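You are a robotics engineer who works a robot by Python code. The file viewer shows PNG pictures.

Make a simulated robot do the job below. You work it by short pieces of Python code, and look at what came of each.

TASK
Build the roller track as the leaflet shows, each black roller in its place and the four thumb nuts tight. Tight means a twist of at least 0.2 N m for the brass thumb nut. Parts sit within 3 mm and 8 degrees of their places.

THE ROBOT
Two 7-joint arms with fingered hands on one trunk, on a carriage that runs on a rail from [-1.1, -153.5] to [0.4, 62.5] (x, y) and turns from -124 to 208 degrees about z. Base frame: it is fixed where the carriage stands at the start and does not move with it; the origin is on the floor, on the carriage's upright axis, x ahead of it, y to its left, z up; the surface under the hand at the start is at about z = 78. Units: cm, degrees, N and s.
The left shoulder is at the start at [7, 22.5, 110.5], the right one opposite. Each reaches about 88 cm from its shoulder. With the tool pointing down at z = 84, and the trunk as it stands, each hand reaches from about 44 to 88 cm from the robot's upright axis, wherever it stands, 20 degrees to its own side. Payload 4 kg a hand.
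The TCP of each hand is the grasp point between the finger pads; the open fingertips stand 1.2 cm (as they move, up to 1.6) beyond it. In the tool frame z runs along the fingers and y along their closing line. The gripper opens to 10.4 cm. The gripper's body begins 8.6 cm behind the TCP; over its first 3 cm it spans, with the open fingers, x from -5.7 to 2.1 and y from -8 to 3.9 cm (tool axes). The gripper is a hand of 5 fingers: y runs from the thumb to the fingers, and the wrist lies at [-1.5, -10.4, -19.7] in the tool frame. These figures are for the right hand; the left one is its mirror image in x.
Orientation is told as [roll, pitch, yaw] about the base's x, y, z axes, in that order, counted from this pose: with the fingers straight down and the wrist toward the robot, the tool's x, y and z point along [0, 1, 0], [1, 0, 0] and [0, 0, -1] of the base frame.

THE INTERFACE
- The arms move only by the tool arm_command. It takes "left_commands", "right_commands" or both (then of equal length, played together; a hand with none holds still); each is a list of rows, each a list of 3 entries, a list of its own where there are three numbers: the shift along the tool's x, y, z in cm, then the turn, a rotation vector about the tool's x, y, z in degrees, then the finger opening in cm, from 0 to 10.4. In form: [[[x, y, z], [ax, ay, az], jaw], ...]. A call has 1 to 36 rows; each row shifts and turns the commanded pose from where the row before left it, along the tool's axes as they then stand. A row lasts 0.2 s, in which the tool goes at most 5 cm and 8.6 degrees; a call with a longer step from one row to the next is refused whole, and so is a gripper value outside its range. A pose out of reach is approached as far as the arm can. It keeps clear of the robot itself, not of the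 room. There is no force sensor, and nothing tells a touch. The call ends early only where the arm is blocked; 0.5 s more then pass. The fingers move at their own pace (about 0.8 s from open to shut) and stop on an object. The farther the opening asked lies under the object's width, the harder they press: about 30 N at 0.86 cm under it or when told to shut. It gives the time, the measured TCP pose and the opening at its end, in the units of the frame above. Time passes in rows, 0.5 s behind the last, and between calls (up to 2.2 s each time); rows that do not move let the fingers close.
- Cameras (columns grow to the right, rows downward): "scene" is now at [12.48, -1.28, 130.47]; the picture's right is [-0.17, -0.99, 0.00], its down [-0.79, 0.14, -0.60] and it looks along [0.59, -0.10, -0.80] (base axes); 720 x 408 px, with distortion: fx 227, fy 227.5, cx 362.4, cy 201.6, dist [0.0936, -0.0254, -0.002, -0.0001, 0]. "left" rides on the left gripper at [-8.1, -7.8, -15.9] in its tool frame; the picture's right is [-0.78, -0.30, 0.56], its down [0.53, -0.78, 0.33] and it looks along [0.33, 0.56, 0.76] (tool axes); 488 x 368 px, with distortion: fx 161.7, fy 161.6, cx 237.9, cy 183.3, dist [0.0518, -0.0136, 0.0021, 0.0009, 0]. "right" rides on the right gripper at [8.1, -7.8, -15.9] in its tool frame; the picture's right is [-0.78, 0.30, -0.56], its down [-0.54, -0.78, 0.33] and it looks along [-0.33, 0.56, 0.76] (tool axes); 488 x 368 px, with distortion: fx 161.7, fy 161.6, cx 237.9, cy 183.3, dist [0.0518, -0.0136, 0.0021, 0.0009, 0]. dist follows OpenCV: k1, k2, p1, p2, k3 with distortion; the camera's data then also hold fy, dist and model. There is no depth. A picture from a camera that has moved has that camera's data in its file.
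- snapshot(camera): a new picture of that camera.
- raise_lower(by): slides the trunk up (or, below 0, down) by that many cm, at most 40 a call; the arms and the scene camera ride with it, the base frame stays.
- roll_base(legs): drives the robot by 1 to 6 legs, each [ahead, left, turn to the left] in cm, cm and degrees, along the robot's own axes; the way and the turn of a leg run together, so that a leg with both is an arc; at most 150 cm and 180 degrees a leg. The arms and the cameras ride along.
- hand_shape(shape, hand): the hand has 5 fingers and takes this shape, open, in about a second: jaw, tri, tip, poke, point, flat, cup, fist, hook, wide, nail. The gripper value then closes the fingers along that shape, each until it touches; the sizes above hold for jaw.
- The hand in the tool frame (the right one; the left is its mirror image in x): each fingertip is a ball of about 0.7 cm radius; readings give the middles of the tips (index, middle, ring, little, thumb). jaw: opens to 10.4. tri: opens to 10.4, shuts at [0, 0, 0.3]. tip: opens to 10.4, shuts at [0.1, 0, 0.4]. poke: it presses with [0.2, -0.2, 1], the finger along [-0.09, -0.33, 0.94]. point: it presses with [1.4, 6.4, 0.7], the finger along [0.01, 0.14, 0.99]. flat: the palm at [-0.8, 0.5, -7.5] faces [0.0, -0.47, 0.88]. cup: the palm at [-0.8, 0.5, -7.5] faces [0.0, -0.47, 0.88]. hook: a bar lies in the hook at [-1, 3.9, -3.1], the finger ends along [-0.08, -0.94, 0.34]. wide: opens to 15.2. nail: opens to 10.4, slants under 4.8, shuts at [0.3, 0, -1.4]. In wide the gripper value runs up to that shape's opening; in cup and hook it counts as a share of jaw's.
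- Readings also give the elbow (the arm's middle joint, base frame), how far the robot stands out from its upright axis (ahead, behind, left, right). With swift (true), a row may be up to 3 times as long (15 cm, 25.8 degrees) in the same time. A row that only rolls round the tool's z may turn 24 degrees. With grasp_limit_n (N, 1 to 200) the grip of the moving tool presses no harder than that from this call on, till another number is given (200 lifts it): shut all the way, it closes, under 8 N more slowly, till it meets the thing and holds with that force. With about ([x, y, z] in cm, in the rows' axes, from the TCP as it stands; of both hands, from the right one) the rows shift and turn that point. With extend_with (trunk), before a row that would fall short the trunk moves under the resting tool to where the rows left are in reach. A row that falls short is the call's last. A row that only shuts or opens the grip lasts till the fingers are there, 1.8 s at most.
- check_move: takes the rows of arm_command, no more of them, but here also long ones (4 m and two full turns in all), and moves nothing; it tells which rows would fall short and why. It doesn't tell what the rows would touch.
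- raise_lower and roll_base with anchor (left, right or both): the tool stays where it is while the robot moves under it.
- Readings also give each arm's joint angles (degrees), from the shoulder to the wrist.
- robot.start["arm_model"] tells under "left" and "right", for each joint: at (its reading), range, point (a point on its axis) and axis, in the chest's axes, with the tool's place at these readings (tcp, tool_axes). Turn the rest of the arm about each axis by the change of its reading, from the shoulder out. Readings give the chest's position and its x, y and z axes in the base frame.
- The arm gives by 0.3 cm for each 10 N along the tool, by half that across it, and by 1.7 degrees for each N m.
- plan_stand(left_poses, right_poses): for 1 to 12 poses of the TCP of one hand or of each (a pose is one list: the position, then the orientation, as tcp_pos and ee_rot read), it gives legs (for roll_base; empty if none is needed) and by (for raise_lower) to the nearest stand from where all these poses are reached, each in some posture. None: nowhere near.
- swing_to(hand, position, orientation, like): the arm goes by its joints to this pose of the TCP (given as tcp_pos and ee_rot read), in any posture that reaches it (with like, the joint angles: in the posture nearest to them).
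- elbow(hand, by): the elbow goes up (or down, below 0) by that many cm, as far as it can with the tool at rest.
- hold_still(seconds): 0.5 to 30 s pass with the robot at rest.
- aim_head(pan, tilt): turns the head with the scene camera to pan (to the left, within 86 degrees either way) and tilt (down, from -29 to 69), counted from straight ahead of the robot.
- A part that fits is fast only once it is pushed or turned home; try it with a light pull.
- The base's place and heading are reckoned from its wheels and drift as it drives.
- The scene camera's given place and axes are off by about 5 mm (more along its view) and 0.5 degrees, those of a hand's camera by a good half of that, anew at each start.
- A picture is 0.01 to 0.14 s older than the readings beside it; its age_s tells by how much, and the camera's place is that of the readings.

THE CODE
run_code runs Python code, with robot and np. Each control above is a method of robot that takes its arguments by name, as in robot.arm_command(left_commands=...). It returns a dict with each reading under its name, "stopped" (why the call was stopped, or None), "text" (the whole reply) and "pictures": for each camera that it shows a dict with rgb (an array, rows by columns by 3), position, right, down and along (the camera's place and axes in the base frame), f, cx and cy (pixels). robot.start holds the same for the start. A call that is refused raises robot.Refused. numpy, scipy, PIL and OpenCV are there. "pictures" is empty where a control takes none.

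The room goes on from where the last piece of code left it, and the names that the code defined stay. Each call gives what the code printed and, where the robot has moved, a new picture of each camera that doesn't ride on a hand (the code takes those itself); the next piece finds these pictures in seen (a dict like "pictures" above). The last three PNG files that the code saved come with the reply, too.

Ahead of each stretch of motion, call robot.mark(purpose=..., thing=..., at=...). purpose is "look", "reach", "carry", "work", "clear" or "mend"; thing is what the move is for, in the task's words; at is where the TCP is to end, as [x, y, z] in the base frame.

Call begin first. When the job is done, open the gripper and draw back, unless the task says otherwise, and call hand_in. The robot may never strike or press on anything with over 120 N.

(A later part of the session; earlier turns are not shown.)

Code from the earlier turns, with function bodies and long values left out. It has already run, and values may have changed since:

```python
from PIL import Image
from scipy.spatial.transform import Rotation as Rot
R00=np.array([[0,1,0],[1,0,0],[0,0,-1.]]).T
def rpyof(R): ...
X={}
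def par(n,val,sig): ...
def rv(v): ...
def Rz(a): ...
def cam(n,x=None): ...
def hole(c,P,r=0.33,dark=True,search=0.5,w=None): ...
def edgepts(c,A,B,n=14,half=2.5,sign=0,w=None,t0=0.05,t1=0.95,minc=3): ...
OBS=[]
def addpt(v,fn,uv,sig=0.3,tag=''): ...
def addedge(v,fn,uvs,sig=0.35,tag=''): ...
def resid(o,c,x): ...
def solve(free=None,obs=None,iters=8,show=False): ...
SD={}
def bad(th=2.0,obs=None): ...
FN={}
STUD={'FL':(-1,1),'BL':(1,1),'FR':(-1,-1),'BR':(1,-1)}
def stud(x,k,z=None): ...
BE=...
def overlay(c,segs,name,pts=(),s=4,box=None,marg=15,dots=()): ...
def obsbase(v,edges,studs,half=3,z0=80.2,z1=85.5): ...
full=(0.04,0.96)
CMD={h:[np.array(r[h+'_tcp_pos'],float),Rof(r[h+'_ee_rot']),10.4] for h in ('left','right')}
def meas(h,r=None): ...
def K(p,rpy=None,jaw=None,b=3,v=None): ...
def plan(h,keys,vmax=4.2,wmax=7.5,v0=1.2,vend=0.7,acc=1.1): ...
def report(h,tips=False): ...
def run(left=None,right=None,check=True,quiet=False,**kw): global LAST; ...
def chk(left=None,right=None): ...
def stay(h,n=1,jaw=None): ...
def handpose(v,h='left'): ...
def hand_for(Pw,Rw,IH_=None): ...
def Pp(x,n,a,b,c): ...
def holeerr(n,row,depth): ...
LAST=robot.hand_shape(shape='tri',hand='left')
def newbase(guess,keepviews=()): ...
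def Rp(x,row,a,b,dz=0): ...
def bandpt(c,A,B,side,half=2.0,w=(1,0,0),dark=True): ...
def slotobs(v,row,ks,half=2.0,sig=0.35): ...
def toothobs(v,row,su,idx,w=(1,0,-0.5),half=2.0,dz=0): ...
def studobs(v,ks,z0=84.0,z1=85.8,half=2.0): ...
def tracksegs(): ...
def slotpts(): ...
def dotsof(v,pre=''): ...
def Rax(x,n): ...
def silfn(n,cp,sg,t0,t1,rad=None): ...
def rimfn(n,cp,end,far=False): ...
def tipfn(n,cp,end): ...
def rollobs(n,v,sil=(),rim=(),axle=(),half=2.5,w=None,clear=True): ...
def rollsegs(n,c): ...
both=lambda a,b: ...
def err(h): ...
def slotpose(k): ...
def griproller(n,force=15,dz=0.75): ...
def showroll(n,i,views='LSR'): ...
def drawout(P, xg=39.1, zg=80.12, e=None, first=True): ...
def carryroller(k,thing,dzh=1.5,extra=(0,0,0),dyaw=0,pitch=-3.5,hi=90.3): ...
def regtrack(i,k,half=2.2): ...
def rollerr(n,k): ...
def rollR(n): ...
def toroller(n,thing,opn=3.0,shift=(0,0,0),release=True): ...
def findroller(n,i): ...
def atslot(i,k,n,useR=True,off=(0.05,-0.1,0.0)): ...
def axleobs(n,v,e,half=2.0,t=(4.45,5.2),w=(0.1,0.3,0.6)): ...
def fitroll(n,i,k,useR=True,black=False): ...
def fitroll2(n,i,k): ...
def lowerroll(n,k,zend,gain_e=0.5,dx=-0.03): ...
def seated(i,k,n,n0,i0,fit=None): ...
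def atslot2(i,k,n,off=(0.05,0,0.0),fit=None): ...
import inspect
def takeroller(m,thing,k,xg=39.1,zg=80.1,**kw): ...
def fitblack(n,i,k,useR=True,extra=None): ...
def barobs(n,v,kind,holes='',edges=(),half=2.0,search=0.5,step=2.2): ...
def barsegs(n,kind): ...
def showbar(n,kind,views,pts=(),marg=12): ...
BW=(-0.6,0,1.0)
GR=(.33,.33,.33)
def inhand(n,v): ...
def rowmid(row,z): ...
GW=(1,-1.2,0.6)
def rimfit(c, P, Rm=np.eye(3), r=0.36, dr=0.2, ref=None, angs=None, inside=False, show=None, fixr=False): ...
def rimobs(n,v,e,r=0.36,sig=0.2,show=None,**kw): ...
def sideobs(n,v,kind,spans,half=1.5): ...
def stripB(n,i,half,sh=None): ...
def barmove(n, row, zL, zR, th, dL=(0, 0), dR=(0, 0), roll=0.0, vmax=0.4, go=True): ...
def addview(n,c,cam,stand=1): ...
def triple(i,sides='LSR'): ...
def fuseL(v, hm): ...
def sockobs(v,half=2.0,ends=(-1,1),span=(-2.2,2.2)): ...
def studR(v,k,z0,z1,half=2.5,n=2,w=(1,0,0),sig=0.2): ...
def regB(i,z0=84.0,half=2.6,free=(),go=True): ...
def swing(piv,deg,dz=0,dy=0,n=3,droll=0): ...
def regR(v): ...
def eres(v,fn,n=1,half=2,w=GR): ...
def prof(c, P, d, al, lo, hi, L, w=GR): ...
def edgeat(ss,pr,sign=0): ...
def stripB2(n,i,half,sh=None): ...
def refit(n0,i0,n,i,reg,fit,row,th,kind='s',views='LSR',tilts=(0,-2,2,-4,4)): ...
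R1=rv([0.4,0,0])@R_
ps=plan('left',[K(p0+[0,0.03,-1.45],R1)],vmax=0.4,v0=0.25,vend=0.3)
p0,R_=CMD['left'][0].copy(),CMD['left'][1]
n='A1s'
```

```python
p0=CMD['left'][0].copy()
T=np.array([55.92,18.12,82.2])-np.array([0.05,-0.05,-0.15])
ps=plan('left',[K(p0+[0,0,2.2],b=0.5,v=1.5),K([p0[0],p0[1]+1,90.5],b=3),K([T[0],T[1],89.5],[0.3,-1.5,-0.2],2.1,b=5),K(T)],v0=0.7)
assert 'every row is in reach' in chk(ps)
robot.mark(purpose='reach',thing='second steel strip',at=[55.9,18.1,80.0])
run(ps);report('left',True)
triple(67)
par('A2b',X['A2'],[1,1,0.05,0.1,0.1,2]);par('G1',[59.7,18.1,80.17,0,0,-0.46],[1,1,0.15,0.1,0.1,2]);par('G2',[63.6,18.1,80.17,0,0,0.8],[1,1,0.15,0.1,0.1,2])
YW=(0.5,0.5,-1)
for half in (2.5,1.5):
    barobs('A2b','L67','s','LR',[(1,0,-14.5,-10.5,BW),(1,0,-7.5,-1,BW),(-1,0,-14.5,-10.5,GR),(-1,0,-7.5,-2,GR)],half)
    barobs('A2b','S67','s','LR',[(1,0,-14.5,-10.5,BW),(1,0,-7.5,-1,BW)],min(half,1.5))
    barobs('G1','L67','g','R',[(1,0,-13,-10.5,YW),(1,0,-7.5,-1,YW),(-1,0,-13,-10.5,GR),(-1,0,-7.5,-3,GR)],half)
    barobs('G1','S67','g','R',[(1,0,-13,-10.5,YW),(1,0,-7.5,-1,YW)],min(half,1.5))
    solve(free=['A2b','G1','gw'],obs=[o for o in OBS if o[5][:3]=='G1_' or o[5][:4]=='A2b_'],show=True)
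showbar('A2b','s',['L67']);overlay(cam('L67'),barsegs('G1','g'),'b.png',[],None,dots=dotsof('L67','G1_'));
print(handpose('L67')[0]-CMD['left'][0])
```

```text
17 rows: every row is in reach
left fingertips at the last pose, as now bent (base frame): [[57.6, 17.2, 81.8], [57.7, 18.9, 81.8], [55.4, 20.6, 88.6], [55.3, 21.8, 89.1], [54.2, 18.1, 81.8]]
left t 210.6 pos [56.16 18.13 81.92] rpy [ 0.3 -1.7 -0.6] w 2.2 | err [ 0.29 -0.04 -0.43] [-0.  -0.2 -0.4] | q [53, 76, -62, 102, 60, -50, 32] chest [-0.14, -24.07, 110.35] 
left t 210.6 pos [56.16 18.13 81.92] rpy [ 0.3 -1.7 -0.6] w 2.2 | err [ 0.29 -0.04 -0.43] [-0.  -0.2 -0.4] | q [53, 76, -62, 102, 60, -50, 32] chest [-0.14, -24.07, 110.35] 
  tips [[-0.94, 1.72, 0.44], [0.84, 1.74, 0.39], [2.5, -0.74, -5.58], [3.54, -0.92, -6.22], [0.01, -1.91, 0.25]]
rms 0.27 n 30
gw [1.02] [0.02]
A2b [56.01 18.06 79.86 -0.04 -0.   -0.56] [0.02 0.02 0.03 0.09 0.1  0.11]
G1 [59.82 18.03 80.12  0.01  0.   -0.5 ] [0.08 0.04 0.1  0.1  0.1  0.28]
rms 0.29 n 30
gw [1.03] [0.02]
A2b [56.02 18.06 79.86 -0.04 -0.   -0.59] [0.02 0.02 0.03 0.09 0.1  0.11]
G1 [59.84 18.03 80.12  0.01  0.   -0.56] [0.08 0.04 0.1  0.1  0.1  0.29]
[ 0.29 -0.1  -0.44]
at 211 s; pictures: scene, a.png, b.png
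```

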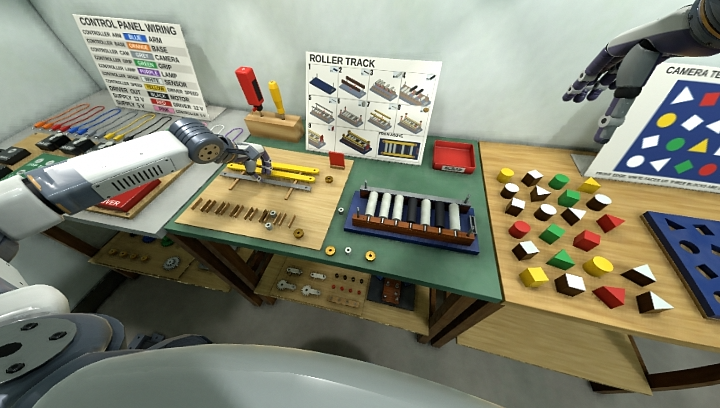

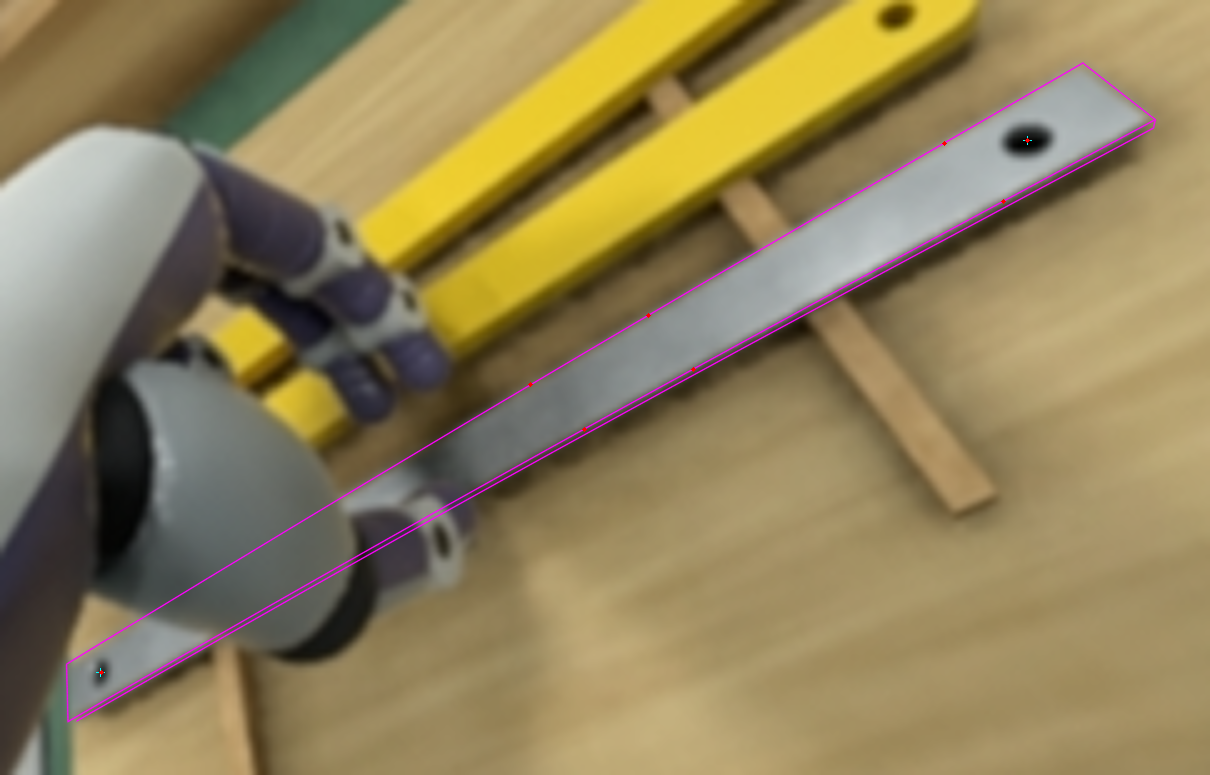

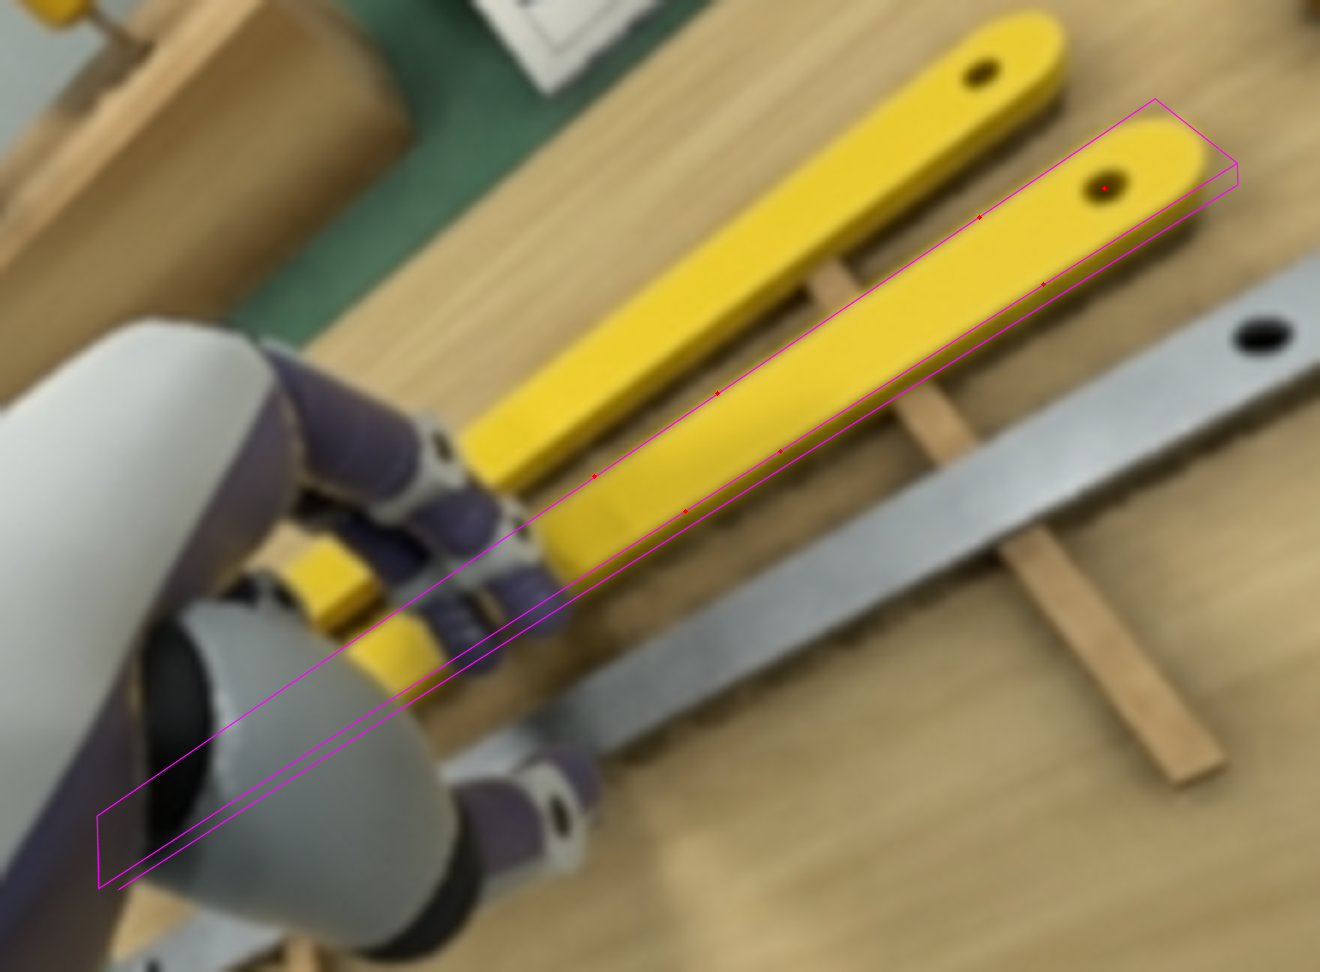

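```python
e=np.array([0.22,-0.15,-0.32])
G=np.array([56.0,18.05,80.05])-e
ps=plan('left',[K(G+[0,0,1.1],[0.2,-1.5,-0.25],2.1,b=0.5),K(G)],vmax=0.9,vend=0.4)
run(ps);p,R=meas('left');assert abs(p[2]-80.03)<0.2
run(stay('left',1,0.0),grasp_limit_n=18,quiet=True);report('left',True)
w=LAST['left_grip_width'];assert 1.0<w<1.8
robot.mark(purpose='carry',thing='second steel strip onto the front studs',at=[46.0,-27.8,85.4])
p0=CMD['left'][0].copy()
run(plan('left',[K(p0+[0,0,3.0])],vmax=1.5,v0=0.4,acc=0.5),quiet=True);report('left',True)
triple(68);n='A2c'
par(n,np.r_[X['A2b'][:3]+[0,0,3.0],0,0,0.3],[1,1,0.5,3,3,3])
overlay(cam('L68'),barsegs(n,'s'),'a.png',[Pp(X,n,0,s*13.48,0) for s in (1,-1)],None)
overlay(cam('S68'),barsegs(n,'s'),'b.png',[Pp(X,n,0,s*13.48,0) for s in (1,-1)],None);
```

```text
left t 211.7 pos [56.01 17.9  80.2 ] rpy [-0.3 -1.8 -0.4] w 2.21 | err [ 0.23 -0.3  -0.17] [-0.5  -0.3  -0.16] | q [51, 75, -63, 101, 59, -47, 33] chest [-0.19, -24.11, 110.36] 
left t 212.6 pos [55.89 17.97 79.95] rpy [ 0.  -1.6 -0.5] w 1.46 | err [ 0.11 -0.23 -0.42] [-0.2  -0.1  -0.26] | q [51, 75, -63, 101, 59, -47, 33] chest [-0.14, -24.06, 110.35] 
  tips [[-0.95, 1.24, 0.44], [0.8, 1.22, 0.3], [2.47, -0.7, -5.83], [3.62, -0.78, -6.39], [0.05, -1.43, 0.2]]
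left t 214.0 pos [56.02 18.11 83.09] rpy [-0.1 -1.6 -0.5] w 1.22 | err [ 0.24 -0.09 -0.28] [-0.3  -0.1  -0.26] | q [54, 77, -61, 103, 62, -50, 31] chest [-0.14, -24.06, 110.35] 
  tips [[-0.77, 1.22, 0.38], [0.87, 1.08, 0.23], [2.5, -0.55, -6.49], [3.62, -0.58, -6.98], [-0.07, -1.35, 0.15]]
at 214 s; pictures: scene, a.png, b.png
```

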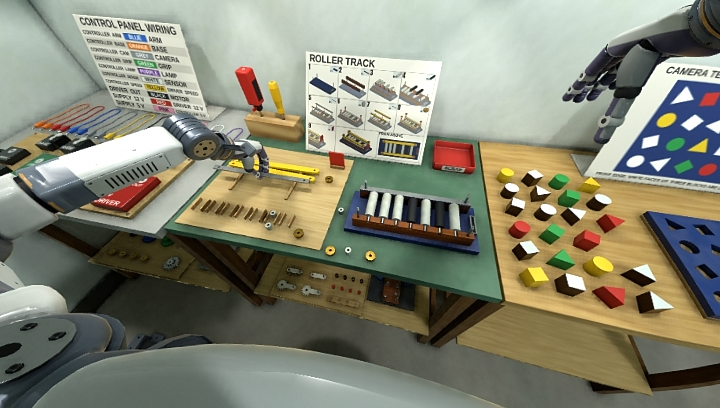

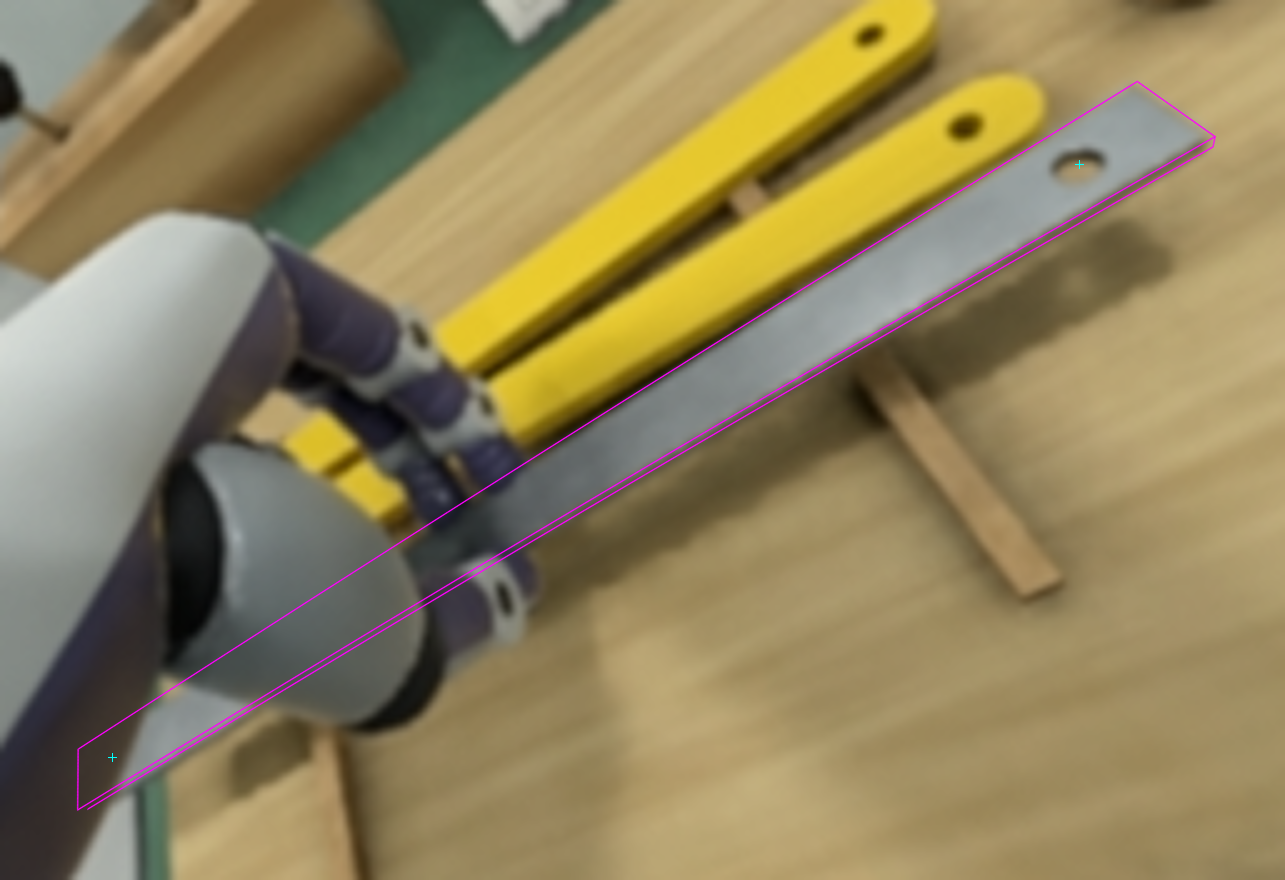

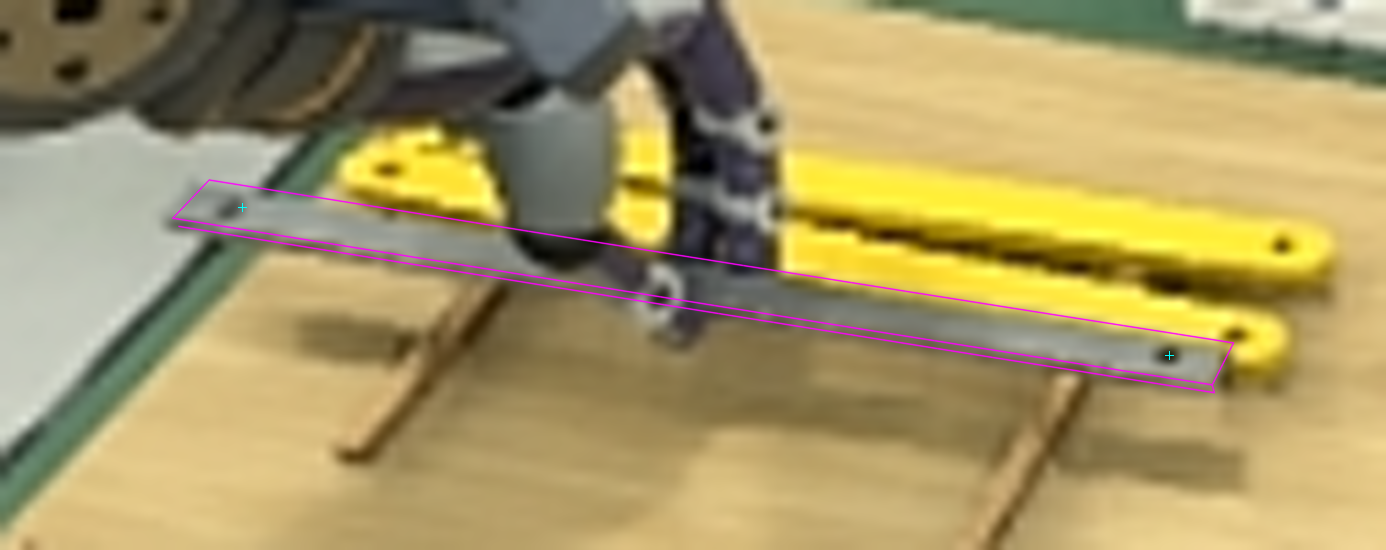

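```python
n='A2c'
for half in (2.5,1.5):
    barobs(n,'L68','s','',[(1,0,-14.8,-13.6,BW),(-1,0,-14.5,-10.5,GR),(-1,0,-7.5,-2,GR),(-1,0,9.5,12.5,GR)],half,search=0.6);rimobs(n,'L68','R')
    barobs(n,'S68','s','LR',[],min(half,1.5),search=0.5)
    solve(free=[n],obs=[o for o in OBS if o[5].startswith(n+'_')],show=True)
IH=inhand(n,'L68');print(IH[0],Rot.from_matrix(IH[1]@R00).as_rotvec(degrees=True))
IH=(np.array([IH[0][0],0.0,0.14]),IH[1])
Pw=rowmid('F',88.45);ph,Rh=hand_for(Pw,Rz(X['base'][2]),IH)
e=np.array([0.08,-0.15,-0.1]);ph=ph-e;Rh=rv([0.3,0.1,0.25])@Rh;print(rpyof(Rh))
p0=CMD['left'][0].copy()
ps=plan('left',[K([p0[0]-1.5,p0[1]-1,91.5],b=5),K([ph[0],ph[1],91.8],Rh,b=3),K(ph)],vmax=3.5,v0=0.6,acc=0.7,vend=0.4)
assert 'every row is in reach' in chk(ps)
run(ps)
i=69;triple(i);p,R=handpose('L69');n='A2d'
par(n,np.r_[p+R@IH[0],Rot.from_matrix(R@IH[1]).as_rotvec(degrees=True)],[.5,.5,.3,3,3,3]);print(X[n])
showbar(n,'s',['L69','S69','R69'],[stud(X,k,87.15) for k in STUD],marg=25)
```

```text
rms 0.61 n 11
A2c [55.88 18.09 82.95  0.47  1.45  0.91] [0.04 0.04 0.06 0.37 2.29 0.23]
rms 0.6 n 11
A2c [55.88 18.09 82.95  0.44  1.63  0.89] [0.04 0.04 0.06 0.37 2.29 0.23]
[-0.01 -0.04  0.17] [ 3.23  0.56 -1.39]
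[-0.22 -3.13 -0.5 ]
20 rows: every row is in reach
left fingertips at the last pose, as now bent (base frame): [[47.2, -28.5, 88.3], [47.2, -26.8, 88.4], [45.2, -25.1, 95.1], [45.1, -23.9, 95.6], [44.6, -27.8, 88.4]]
left t 218.3 pos [ 46.03 -27.91  88.48] rpy [-0.4 -3.  -0.8] w 1.15 | err [ 0.08 -0.25 -0.21] [-0.18  0.13 -0.31] | q [81, 16, -87, 119, 43, -101, 96] chest [-0.14, -24.09, 110.37] 
[ 46.   -27.92  88.4    0.12   0.23   0.58]
at 218 s; pictures: scene, a.png, b.png, c.png
```

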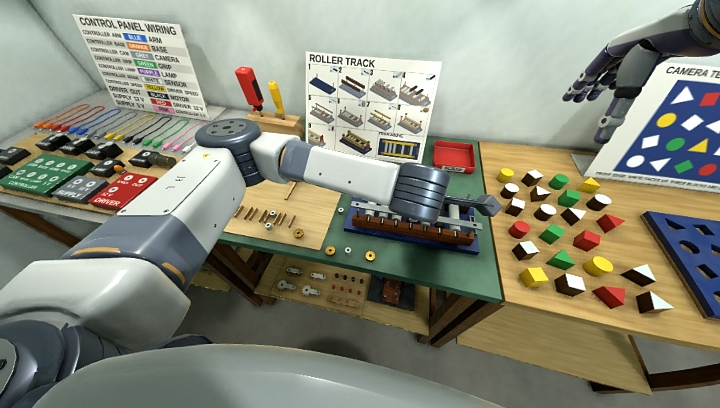

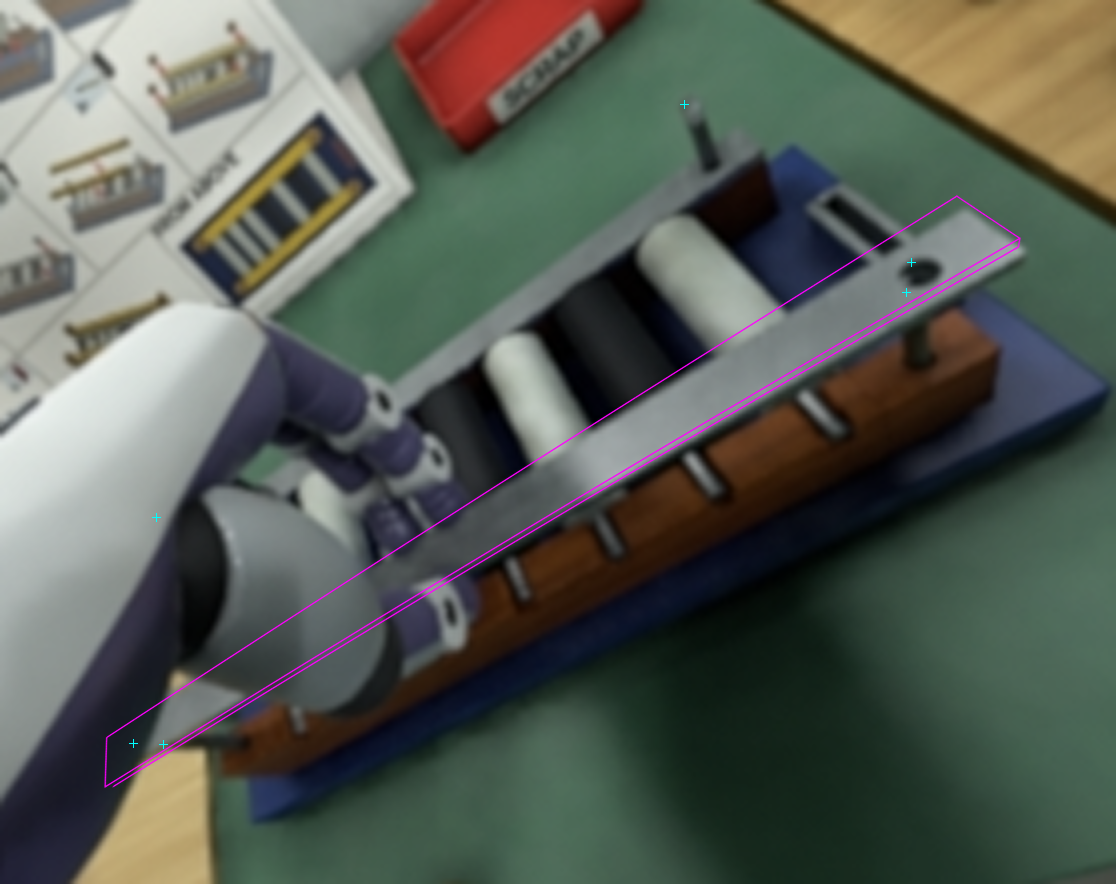

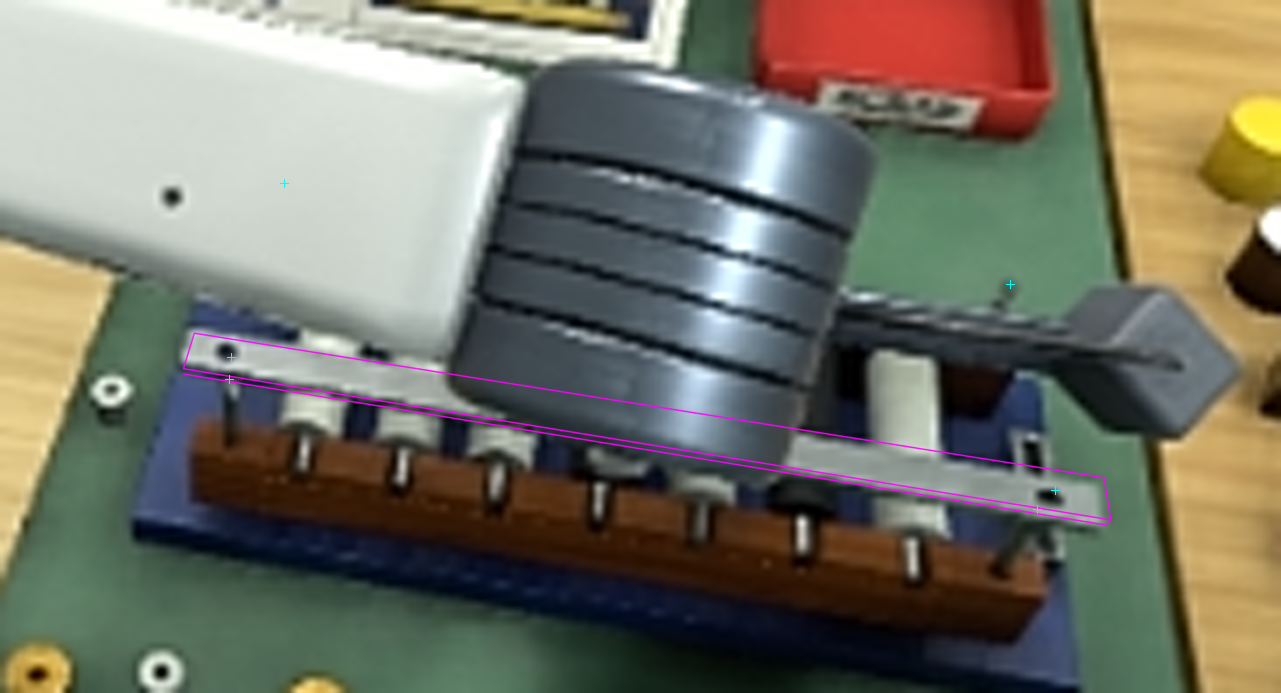

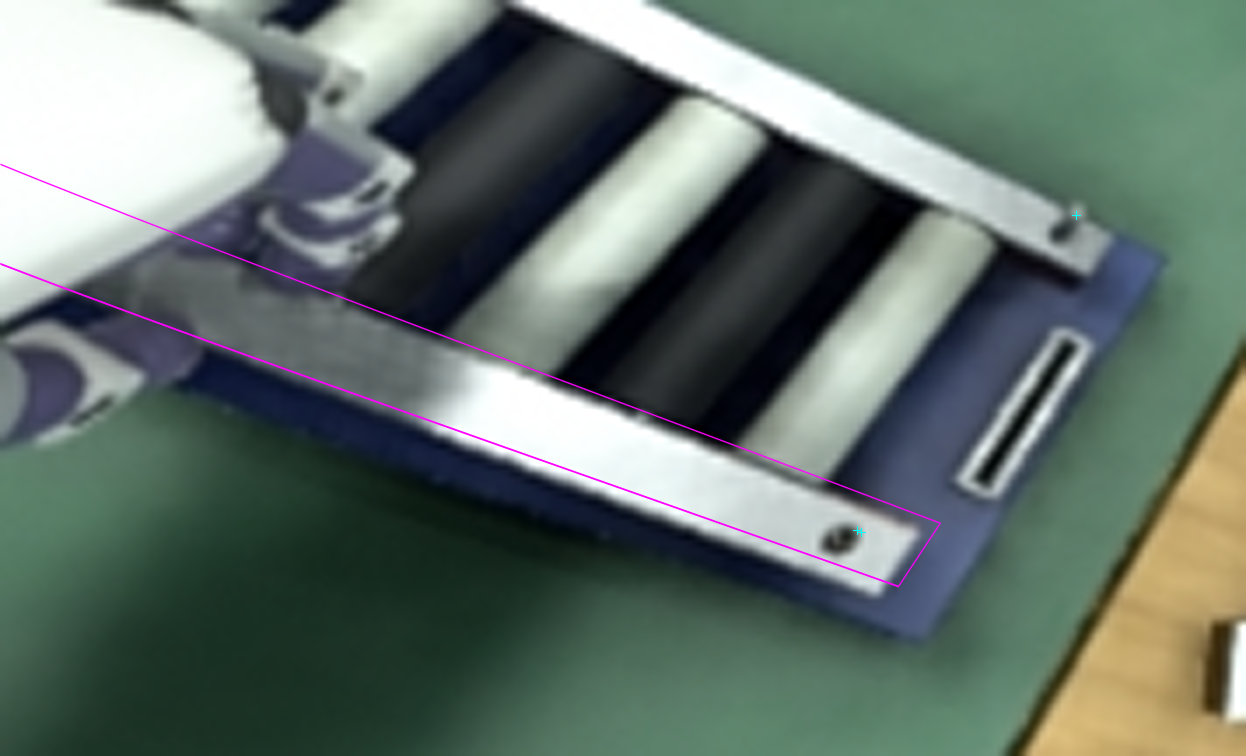

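```python
import io,contextlib
def quiet(f,*a,**k):
    with contextlib.redirect_stdout(io.StringIO()): return f(*a,**k)
def regFr(i,z0=84.0,half=2.8,zb=84.3):
    l,s,r_='L%d'%i,'S%d'%i,'R%d'%i
    OBS[:]=[o for o in OBS if not(o[0] in (l,s,r_) and o[5] in FN)]
    for hf in (half,1.6):
        obsbase(l,dict(front=(0.04,0.96),left=(0.02,0.08),right=(0.02,0.2)),[],hf)
        studR(l,'FL',z0-0.1,z0+1.0,hf);studR(l,'FR',z0-0.1,z0+0.6,hf+0.4);studR(l,'BR',zb+0.2,86.6,hf,w=(0,1,0));sockobs(l,hf,(1,),(1.2,2.3))
        obsbase(s,dict(front=full,left=(0.04,0.3)),[],2);studobs(s,['FL','FR'],z0,85.3)
        obsbase(r_,dict(front=(0.7,0.96),right=(0.02,0.25)),[],hf);obs_=None
        addedge(r_,BE['right'],edgepts(cam(r_),*BE['right'](X),n=3,half=hf,w=(0,-0.6,1.0),t0=0.75,t1=0.98),0.4,'B_right2');sockobs(r_,hf-0.3)
        quiet(solve,free=['v_'+v for v in (l,s,r_)],obs=[o for o in OBS if o[0] in (l,s,r_) and o[5][:2]=='B_'])
    bad(obs=[o for o in OBS if o[0] in (l,s,r_) and o[5][:2]=='B_']);print([X['v_'+v] for v in (l,s,r_)])
def stripF(n,i,half,sh=None):
    barobs(n,'L%d'%i,'s','',[(1,0,-14.8,-13.9,GW),(1,0,-11.8,-11.0,GR),(1,0,-8.2,-6.2,GR),(-1,0,-14.8,-13.8,GR),(-1,0,-12,-5,GR),(-1,0,9.5,12,GR)],half);rimobs(n,'L%d'%i,'R',show=sh)
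    barobs(n,'S%d'%i,'s','LR',[(1,0,-14.5,-13,GR),(1,0,12,14.5,GR)],min(half,1.6))
    barobs(n,'R%d'%i,'s','',[(1,0,-14.5,-12,(1,0,0)),(1,0,-9,-4.8,(1,0,0)),(-1,0,-14.5,-3,GR)],min(half,2));rimobs(n,'R%d'%i,'R',show=sh,sig=0.25)
regFr(69);n='A2d';X[n][:3]+=[-0.1,0.1,0];X[n][5]=0.1
for half in (2.8,2,1.5):
    sh=[];stripF(n,69,half,sh);solve(free=[n],obs=[o for o in OBS if o[5].startswith(n+'_')],show=True)
bad(1.3,obs=[o for o in OBS if o[5].startswith(n+'_')]);holeerr(n,'F',0.3);print(inhand(n,'L69')[0])
showbar(n,'s',['L69','S69','R69'],[stud(X,k,87.15) for k in ('FL','FR')])
```

```text
L69 B_front [ 0.6  1.3  1.4 -0.7]
S69 B_front [-0.5  0.2  0.9  1.1  1.6 -0.7]
[array([ 0.03,  0.13, -0.06, -0.03,  0.01,  0.1 ]), array([ 0.02, -0.  ,  0.03,  0.  , -0.1 , -0.02]), array([-0.05, -0.06,  0.02, -0.05,  0.04, -0.03])]
rms 0.51 n 25
A2d [ 45.8  -27.7   88.65   0.7   -0.12  -0.23] [0.05 0.02 0.08 0.41 1.68 0.24]
rms 0.54 n 25
A2d [ 45.81 -27.71  88.64   0.65  -0.39  -0.28] [0.05 0.02 0.08 0.41 1.7  0.24]
rms 0.56 n 25
A2d [ 45.81 -27.71  88.64   0.65  -0.39  -0.29] [0.05 0.02 0.08 0.41 1.7  0.24]
S69 A2d_hR [0.1 0.6]
FL hole mouth - tip [-0.01  0.12  1.49]
FR hole mouth - tip [-0.44  0.12  1.18]
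[ 0.07 -0.15 -0.12]
at 218 s; pictures: a.png, b.png, c.png
```

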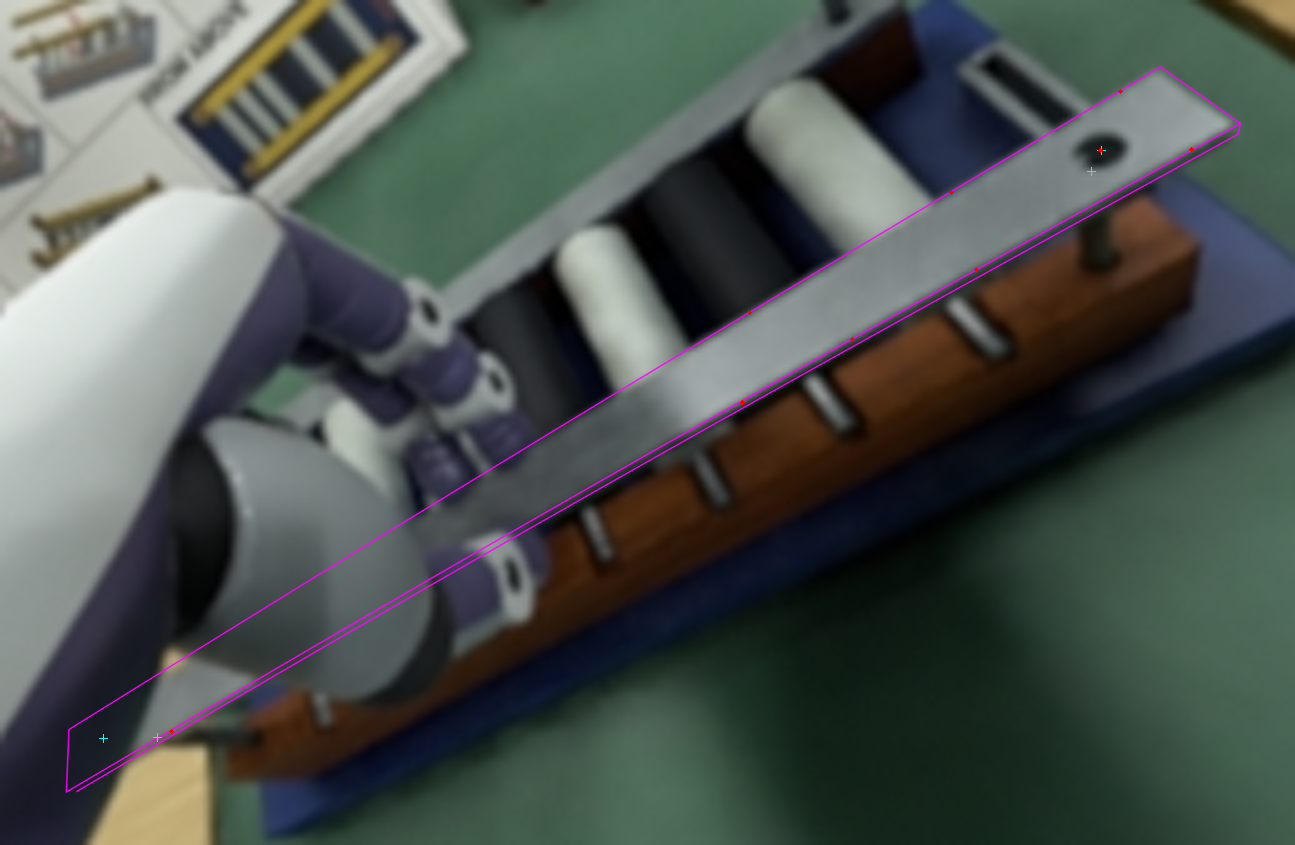

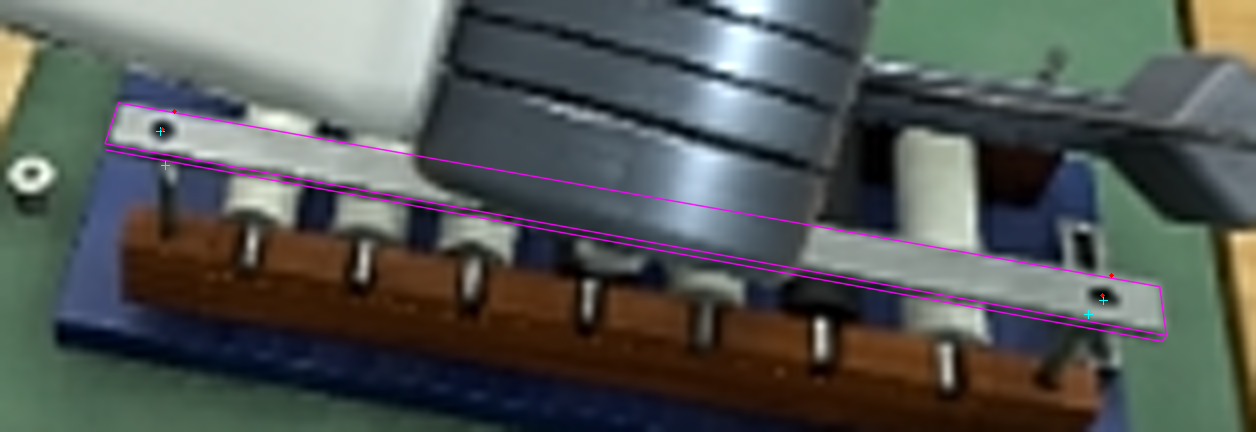

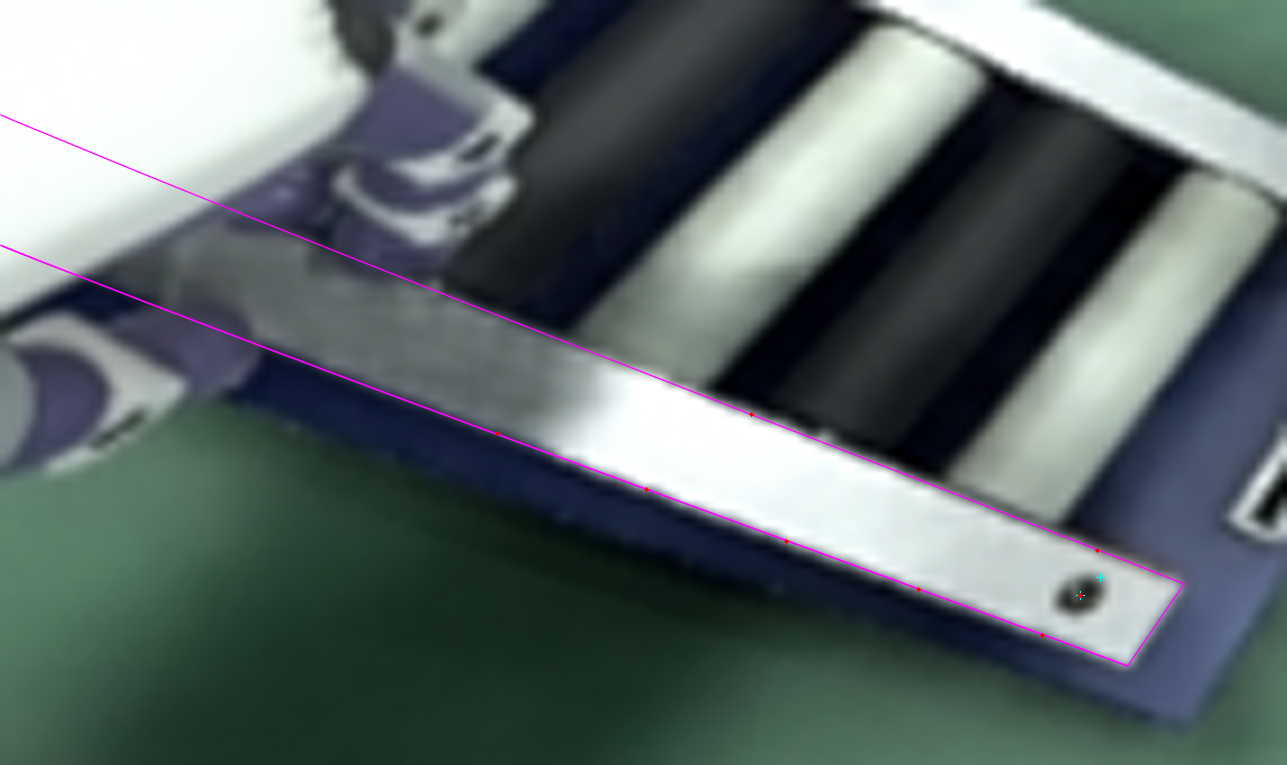

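```python
def regFr(i,z0=84.0,half=2.8,zb=84.3,show=False,frs=True):
    l,s,r_='L%d'%i,'S%d'%i,'R%d'%i
    OBS[:]=[o for o in OBS if not(o[0] in (l,s,r_) and o[5] in FN)]
    for hf in (half,1.6):
        obsbase(l,dict(right=(0.02,0.2),back=(0.01,0.04)),[],hf)
        for t0,t1 in ((0.02,0.12),(0.88,0.98)): addedge(l,BE['front'],edgepts(cam(l),*BE['front'](X),n=2,half=hf,w=(0,0,1.0),t0=t0,t1=t1),0.4,'B_front')
        fn=lambda x:(Rp(x,-1,-0.8,-14,-3.53),Rp(x,-1,-0.8,14,-3.53));addedge(l,fn,edgepts(cam(l),*fn(X),n=6,half=hf,w=(1,0,-1)),0.5,'B_railfoot')
        if frs: studR(l,'FL',z0-0.1,z0+1.0,hf);studR(l,'FR',z0-0.1,z0+0.6,hf+0.4)
        studR(l,'BR',zb+0.2,86.6,hf,w=(0,1,0));sockobs(l,hf,(1,),(1.2,2.3))
        obsbase(s,dict(left=(0.04,0.3)),[],2)
        if frs: studobs(s,['FL','FR'],z0,85.3)
        for kk in ('sp3','sp4','n3','n4'):
            if kk in STATIC: addpt(s,FN[kk],hole(cam(s),FN[kk](X),search=0.4),0.35,'B_'+kk)
        obsbase(r_,dict(front=(0.85,0.98),right=(0.02,0.25)),[],hf)
        addedge(r_,BE['right'],edgepts(cam(r_),*BE['right'](X),n=3,half=hf,w=(0,-0.6,1.0),t0=0.75,t1=0.98),0.4,'B_right2');sockobs(r_,hf-0.3)
        quiet(solve,free=['v_'+v for v in (l,s,r_)],obs=[o for o in OBS if o[0] in (l,s,r_) and o[5][:2]=='B_'])
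    bad(obs=[o for o in OBS if o[0] in (l,s,r_) and o[5][:2]=='B_']);print([X['v_'+v] for v in (l,s,r_)])
    if show: overlay(cam(l),tracksegs()+[(stud(X,k,83.5),stud(X,k,87.15)) for k in STUD],'a.png',[],None,dots=dotsof(l,'B_'))
STATIC={'sp3','sp4','n3','n4'}
X['v_S69'][:]=0;regFr(69,show=True)
for half in (2,1.5):
    sh=[];stripF(n,69,half,sh);solve(free=[n],obs=[o for o in OBS if o[5].startswith(n+'_')],show=True)
bad(1.3,obs=[o for o in OBS if o[5].startswith(n+'_')]);holeerr(n,'F',0.3);print(inhand(n,'L69')[0])
for o in OBS:
    if o[0] in('L69','R69','S69') and o[5][:2]=='B_': print(o[0],o[5],np.round(resid(o,cam(o[0]),X),2))
Image.fromarray(np.hstack(sh)).save('b.png')
```

```text
L69 B_back [-0.4 -0.9 -1.2 -1.4 -1.4]
[array([ 0.04,  0.15, -0.1 , -0.14,  0.11,  0.14]), array([-0., -0.,  0.,  0.,  0.,  0.]), array([-0.07, -0.07,  0.03, -0.05,  0.06, -0.  ])]
rms 0.32 n 25
A2d [ 45.79 -27.7   88.55   0.43   0.1   -0.27] [0.05 0.02 0.08 0.4  1.67 0.24]
rms 0.3 n 25
A2d [ 45.79 -27.7   88.55   0.43   0.06  -0.26] [0.05 0.02 0.08 0.4  1.67 0.24]
FL hole mouth - tip [-0.04  0.13  1.35]
FR hole mouth - tip [-0.46  0.13  1.14]
[ 0.08 -0.15 -0.09]
L69 B_right [-0.21 -0.22 -0.12 -0.07 -0.11]
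L69 B_back [-0.4  -0.95 -1.17 -1.36 -1.39]
L69 B_front [-0.    0.87]
L69 B_front [-0.48 -0.37]
L69 B_railfoot [ 0.06  0.1   0.08  0.14  0.01 -0.23]
L69 B_FL [-0.04  0.03]
L69 B_FR [0.47 0.24]
L69 B_BR [0.11 0.14]
L69 B_sock1 [-0.07 -0.06 -0.14]
L69 B_sock-1 [-0.12 -0.2  -0.19]
L69 B_socke1 [0.13]
S69 B_left [0.04 0.07 0.04 0.19 0.16]
S69 B_FL [-0.17 -0.08]
S69 B_FR [0.01 0.  ]
S69 B_sp3 [0.06 0.07]
S69 B_sp4 [ 0.   -0.01]
S69 B_n3 [-0.12  0.06]
S69 B_n4 [0.1  0.01]
R69 B_front [-0.39 -0.44 -0.07 -0.03  0.   -0.03  0.05  0.06]
R69 B_right [ 0.06  0.05 -0.02  0.05  0.06]
R69 B_right2 [ 0.03  0.09 -0.15]
R69 B_sock0 [-0.05 -0.02 -0.09]
R69 B_socke-1 [-0.12]
R69 B_socke1 [-0.12]
at 218 s; pictures: a.png, b.png
```

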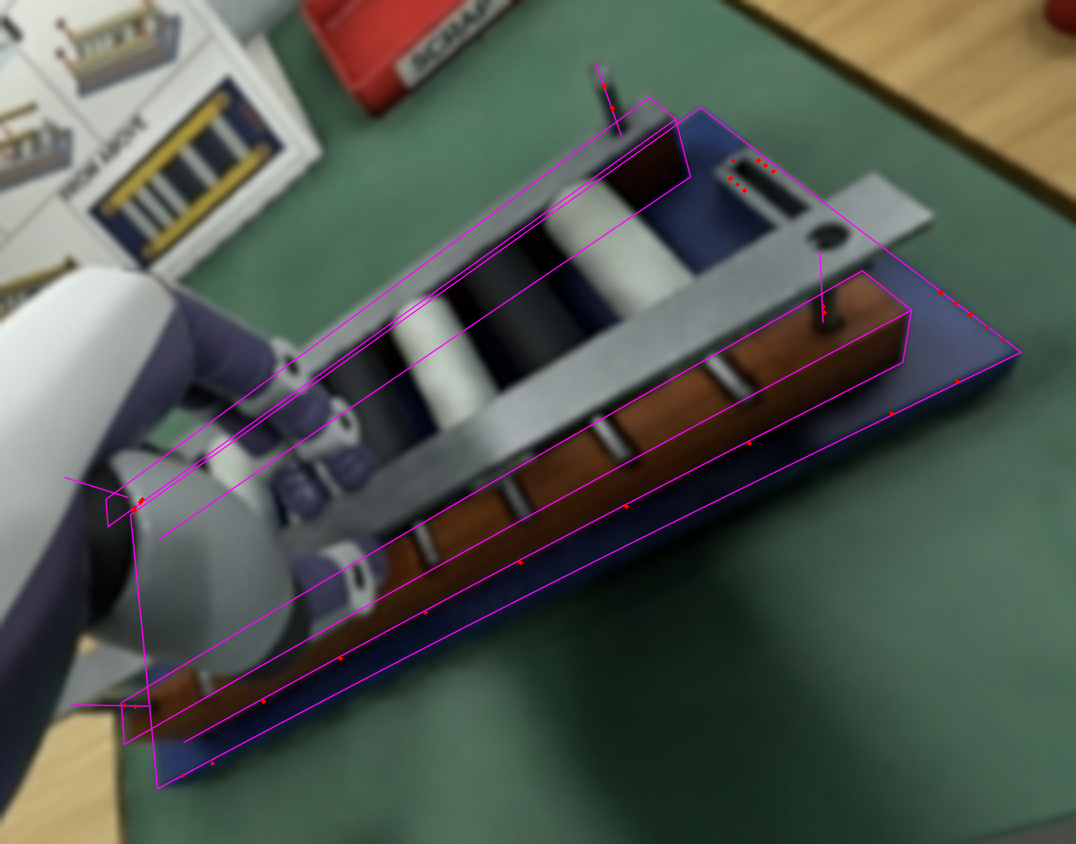

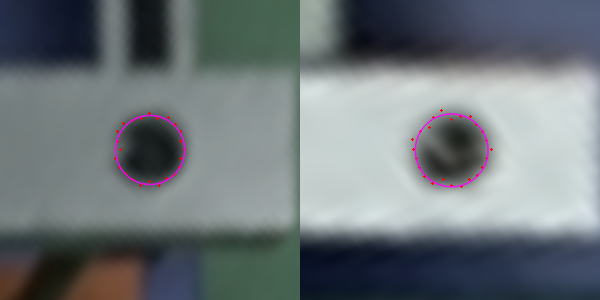

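```python
src=inspect.getsource(regFr).replace("dict(right=(0.02,0.2),back=(0.01,0.04))","dict(right=(0.02,0.2))");exec(src);SRC={'regFr':src}
regFr(69)
for half in (2,1.5):
    stripF(n,69,half);solve(free=[n],obs=[o for o in OBS if o[5].startswith(n+'_')])
holeerr(n,'F',0.3);print(inhand(n,'L69')[0])
barmove('A2d','F',87.5,87.5,0.3,vmax=0.35)
def refit(n0,i0,n,i,reg,fit,row,th,kind='s',views='LSR',tilts=(0,-2,2,-4,4),nmin=22):
    triple(i);reg(i);p,R=handpose('L%d'%i);ih=inhand(n0,'L%d'%i0);best=None
    q0=np.r_[p+R@ih[0],Rot.from_matrix(R@ih[1]).as_rotvec(degrees=True)];par(n,q0,1);print('predicted');holeerr(n,row,th)
    for t in tilts:
        par(n,q0+[0,0,0,t,0,0],[.3,.3,.2,3,2,2])
        try:
            for half in (2.2,1.5):
                fit(n,i,half);quiet(solve,free=[n],obs=[o for o in OBS if o[5].startswith(n+'_')])
        except Exception as ex_: continue
        r=np.concatenate([resid(o,cam(o[0]),X)/o[4] for o in OBS if o[5].startswith(n+'_')]);sc=np.sum(np.exp(-r**2/2))
        if best is None or sc>best[0]+0.5: best=(sc,X[n].copy(),t,len(r))
        if t==0 and sc>0.8*len(r) and len(r)>=nmin: break
    par(n,best[1],[.3,.3,.2,3,2,2]);fit(n,i,1.5);solve(free=[n],obs=[o for o in OBS if o[5].startswith(n+'_')])
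    print(round(best[0],1),best[2:],X[n],SD[n]);bad(1.5,obs=[o for o in OBS if o[5].startswith(n+'_')]);holeerr(n,row,th);print('in hand',inhand(n,'L%d'%i)[0])
    showbar(n,kind,[s+str(i) for s in views],[stud(X,row+k,87.15) for k in 'LR'])
refit('A2d',69,'A2e',70,regFr,stripF,'F',0.3)
```

```text
[array([ 0.01,  0.14, -0.03, -0.02,  0.07,  0.06]), array([-0.  , -0.  ,  0.  ,  0.  ,  0.01,  0.  ]), array([-0.07, -0.07,  0.03, -0.05,  0.06, -0.  ])]
rms 0.27 n 25
rms 0.27 n 25
FL hole mouth - tip [0.01 0.12 1.33]
FR hole mouth - tip [-0.47  0.12  1.17]
[ 0.06 -0.13 -0.01]
move [ 0.23 -0.12 -0.75] [-0.33 -0.    1.02]
left t 219.2 pos [ 46.   -27.75  87.76] rpy [-0.7 -3.2  0.3] w 1.15 | err [-0.18  0.03 -0.18] [-0.15 -0.07 -0.25] | q [80, 15, -87, 119, 42, -101, 97] chest [-0.13, -24.06, 110.38] 
left t 219.2 pos [ 46.   -27.75  87.76] rpy [-0.7 -3.2  0.3] w 1.15 | err [-0.18  0.03 -0.18] [-0.15 -0.07 -0.25] | q [80, 15, -87, 119, 42, -101, 97] chest [-0.13, -24.06, 110.38] 
  tips [[-0.83, 1.12, 0.41], [0.87, 1.08, 0.23], [2.5, -0.55, -6.49], [3.62, -0.58, -6.98], [-0.05, -1.35, 0.22]]
L70 B_front [-0.3  1.1]
[array([-0.07,  0.12,  0.06, -0.12, -0.02,  0.04]), array([-0.  ,  0.  ,  0.  ,  0.01,  0.  ,  0.01]), array([-0.06, -0.07,  0.04, -0.06,  0.05,  0.  ])]
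predicted
FL hole mouth - tip [-0.02  0.07  0.61]
FR hole mouth - tip [0.   0.07 0.65]
rms 0.35 n 25
23.7 (0, 25) [ 45.99 -27.75  87.89   0.21   0.12   0.73] [0.05 0.02 0.08 0.41 1.42 0.24]
FL hole mouth - tip [-0.07  0.08  0.64]
FR hole mouth - tip [-0.03  0.08  0.54]
in hand [ 0.07 -0.17  0.03]
at 219 s; pictures: scene, a.png, b.png, c.png
```

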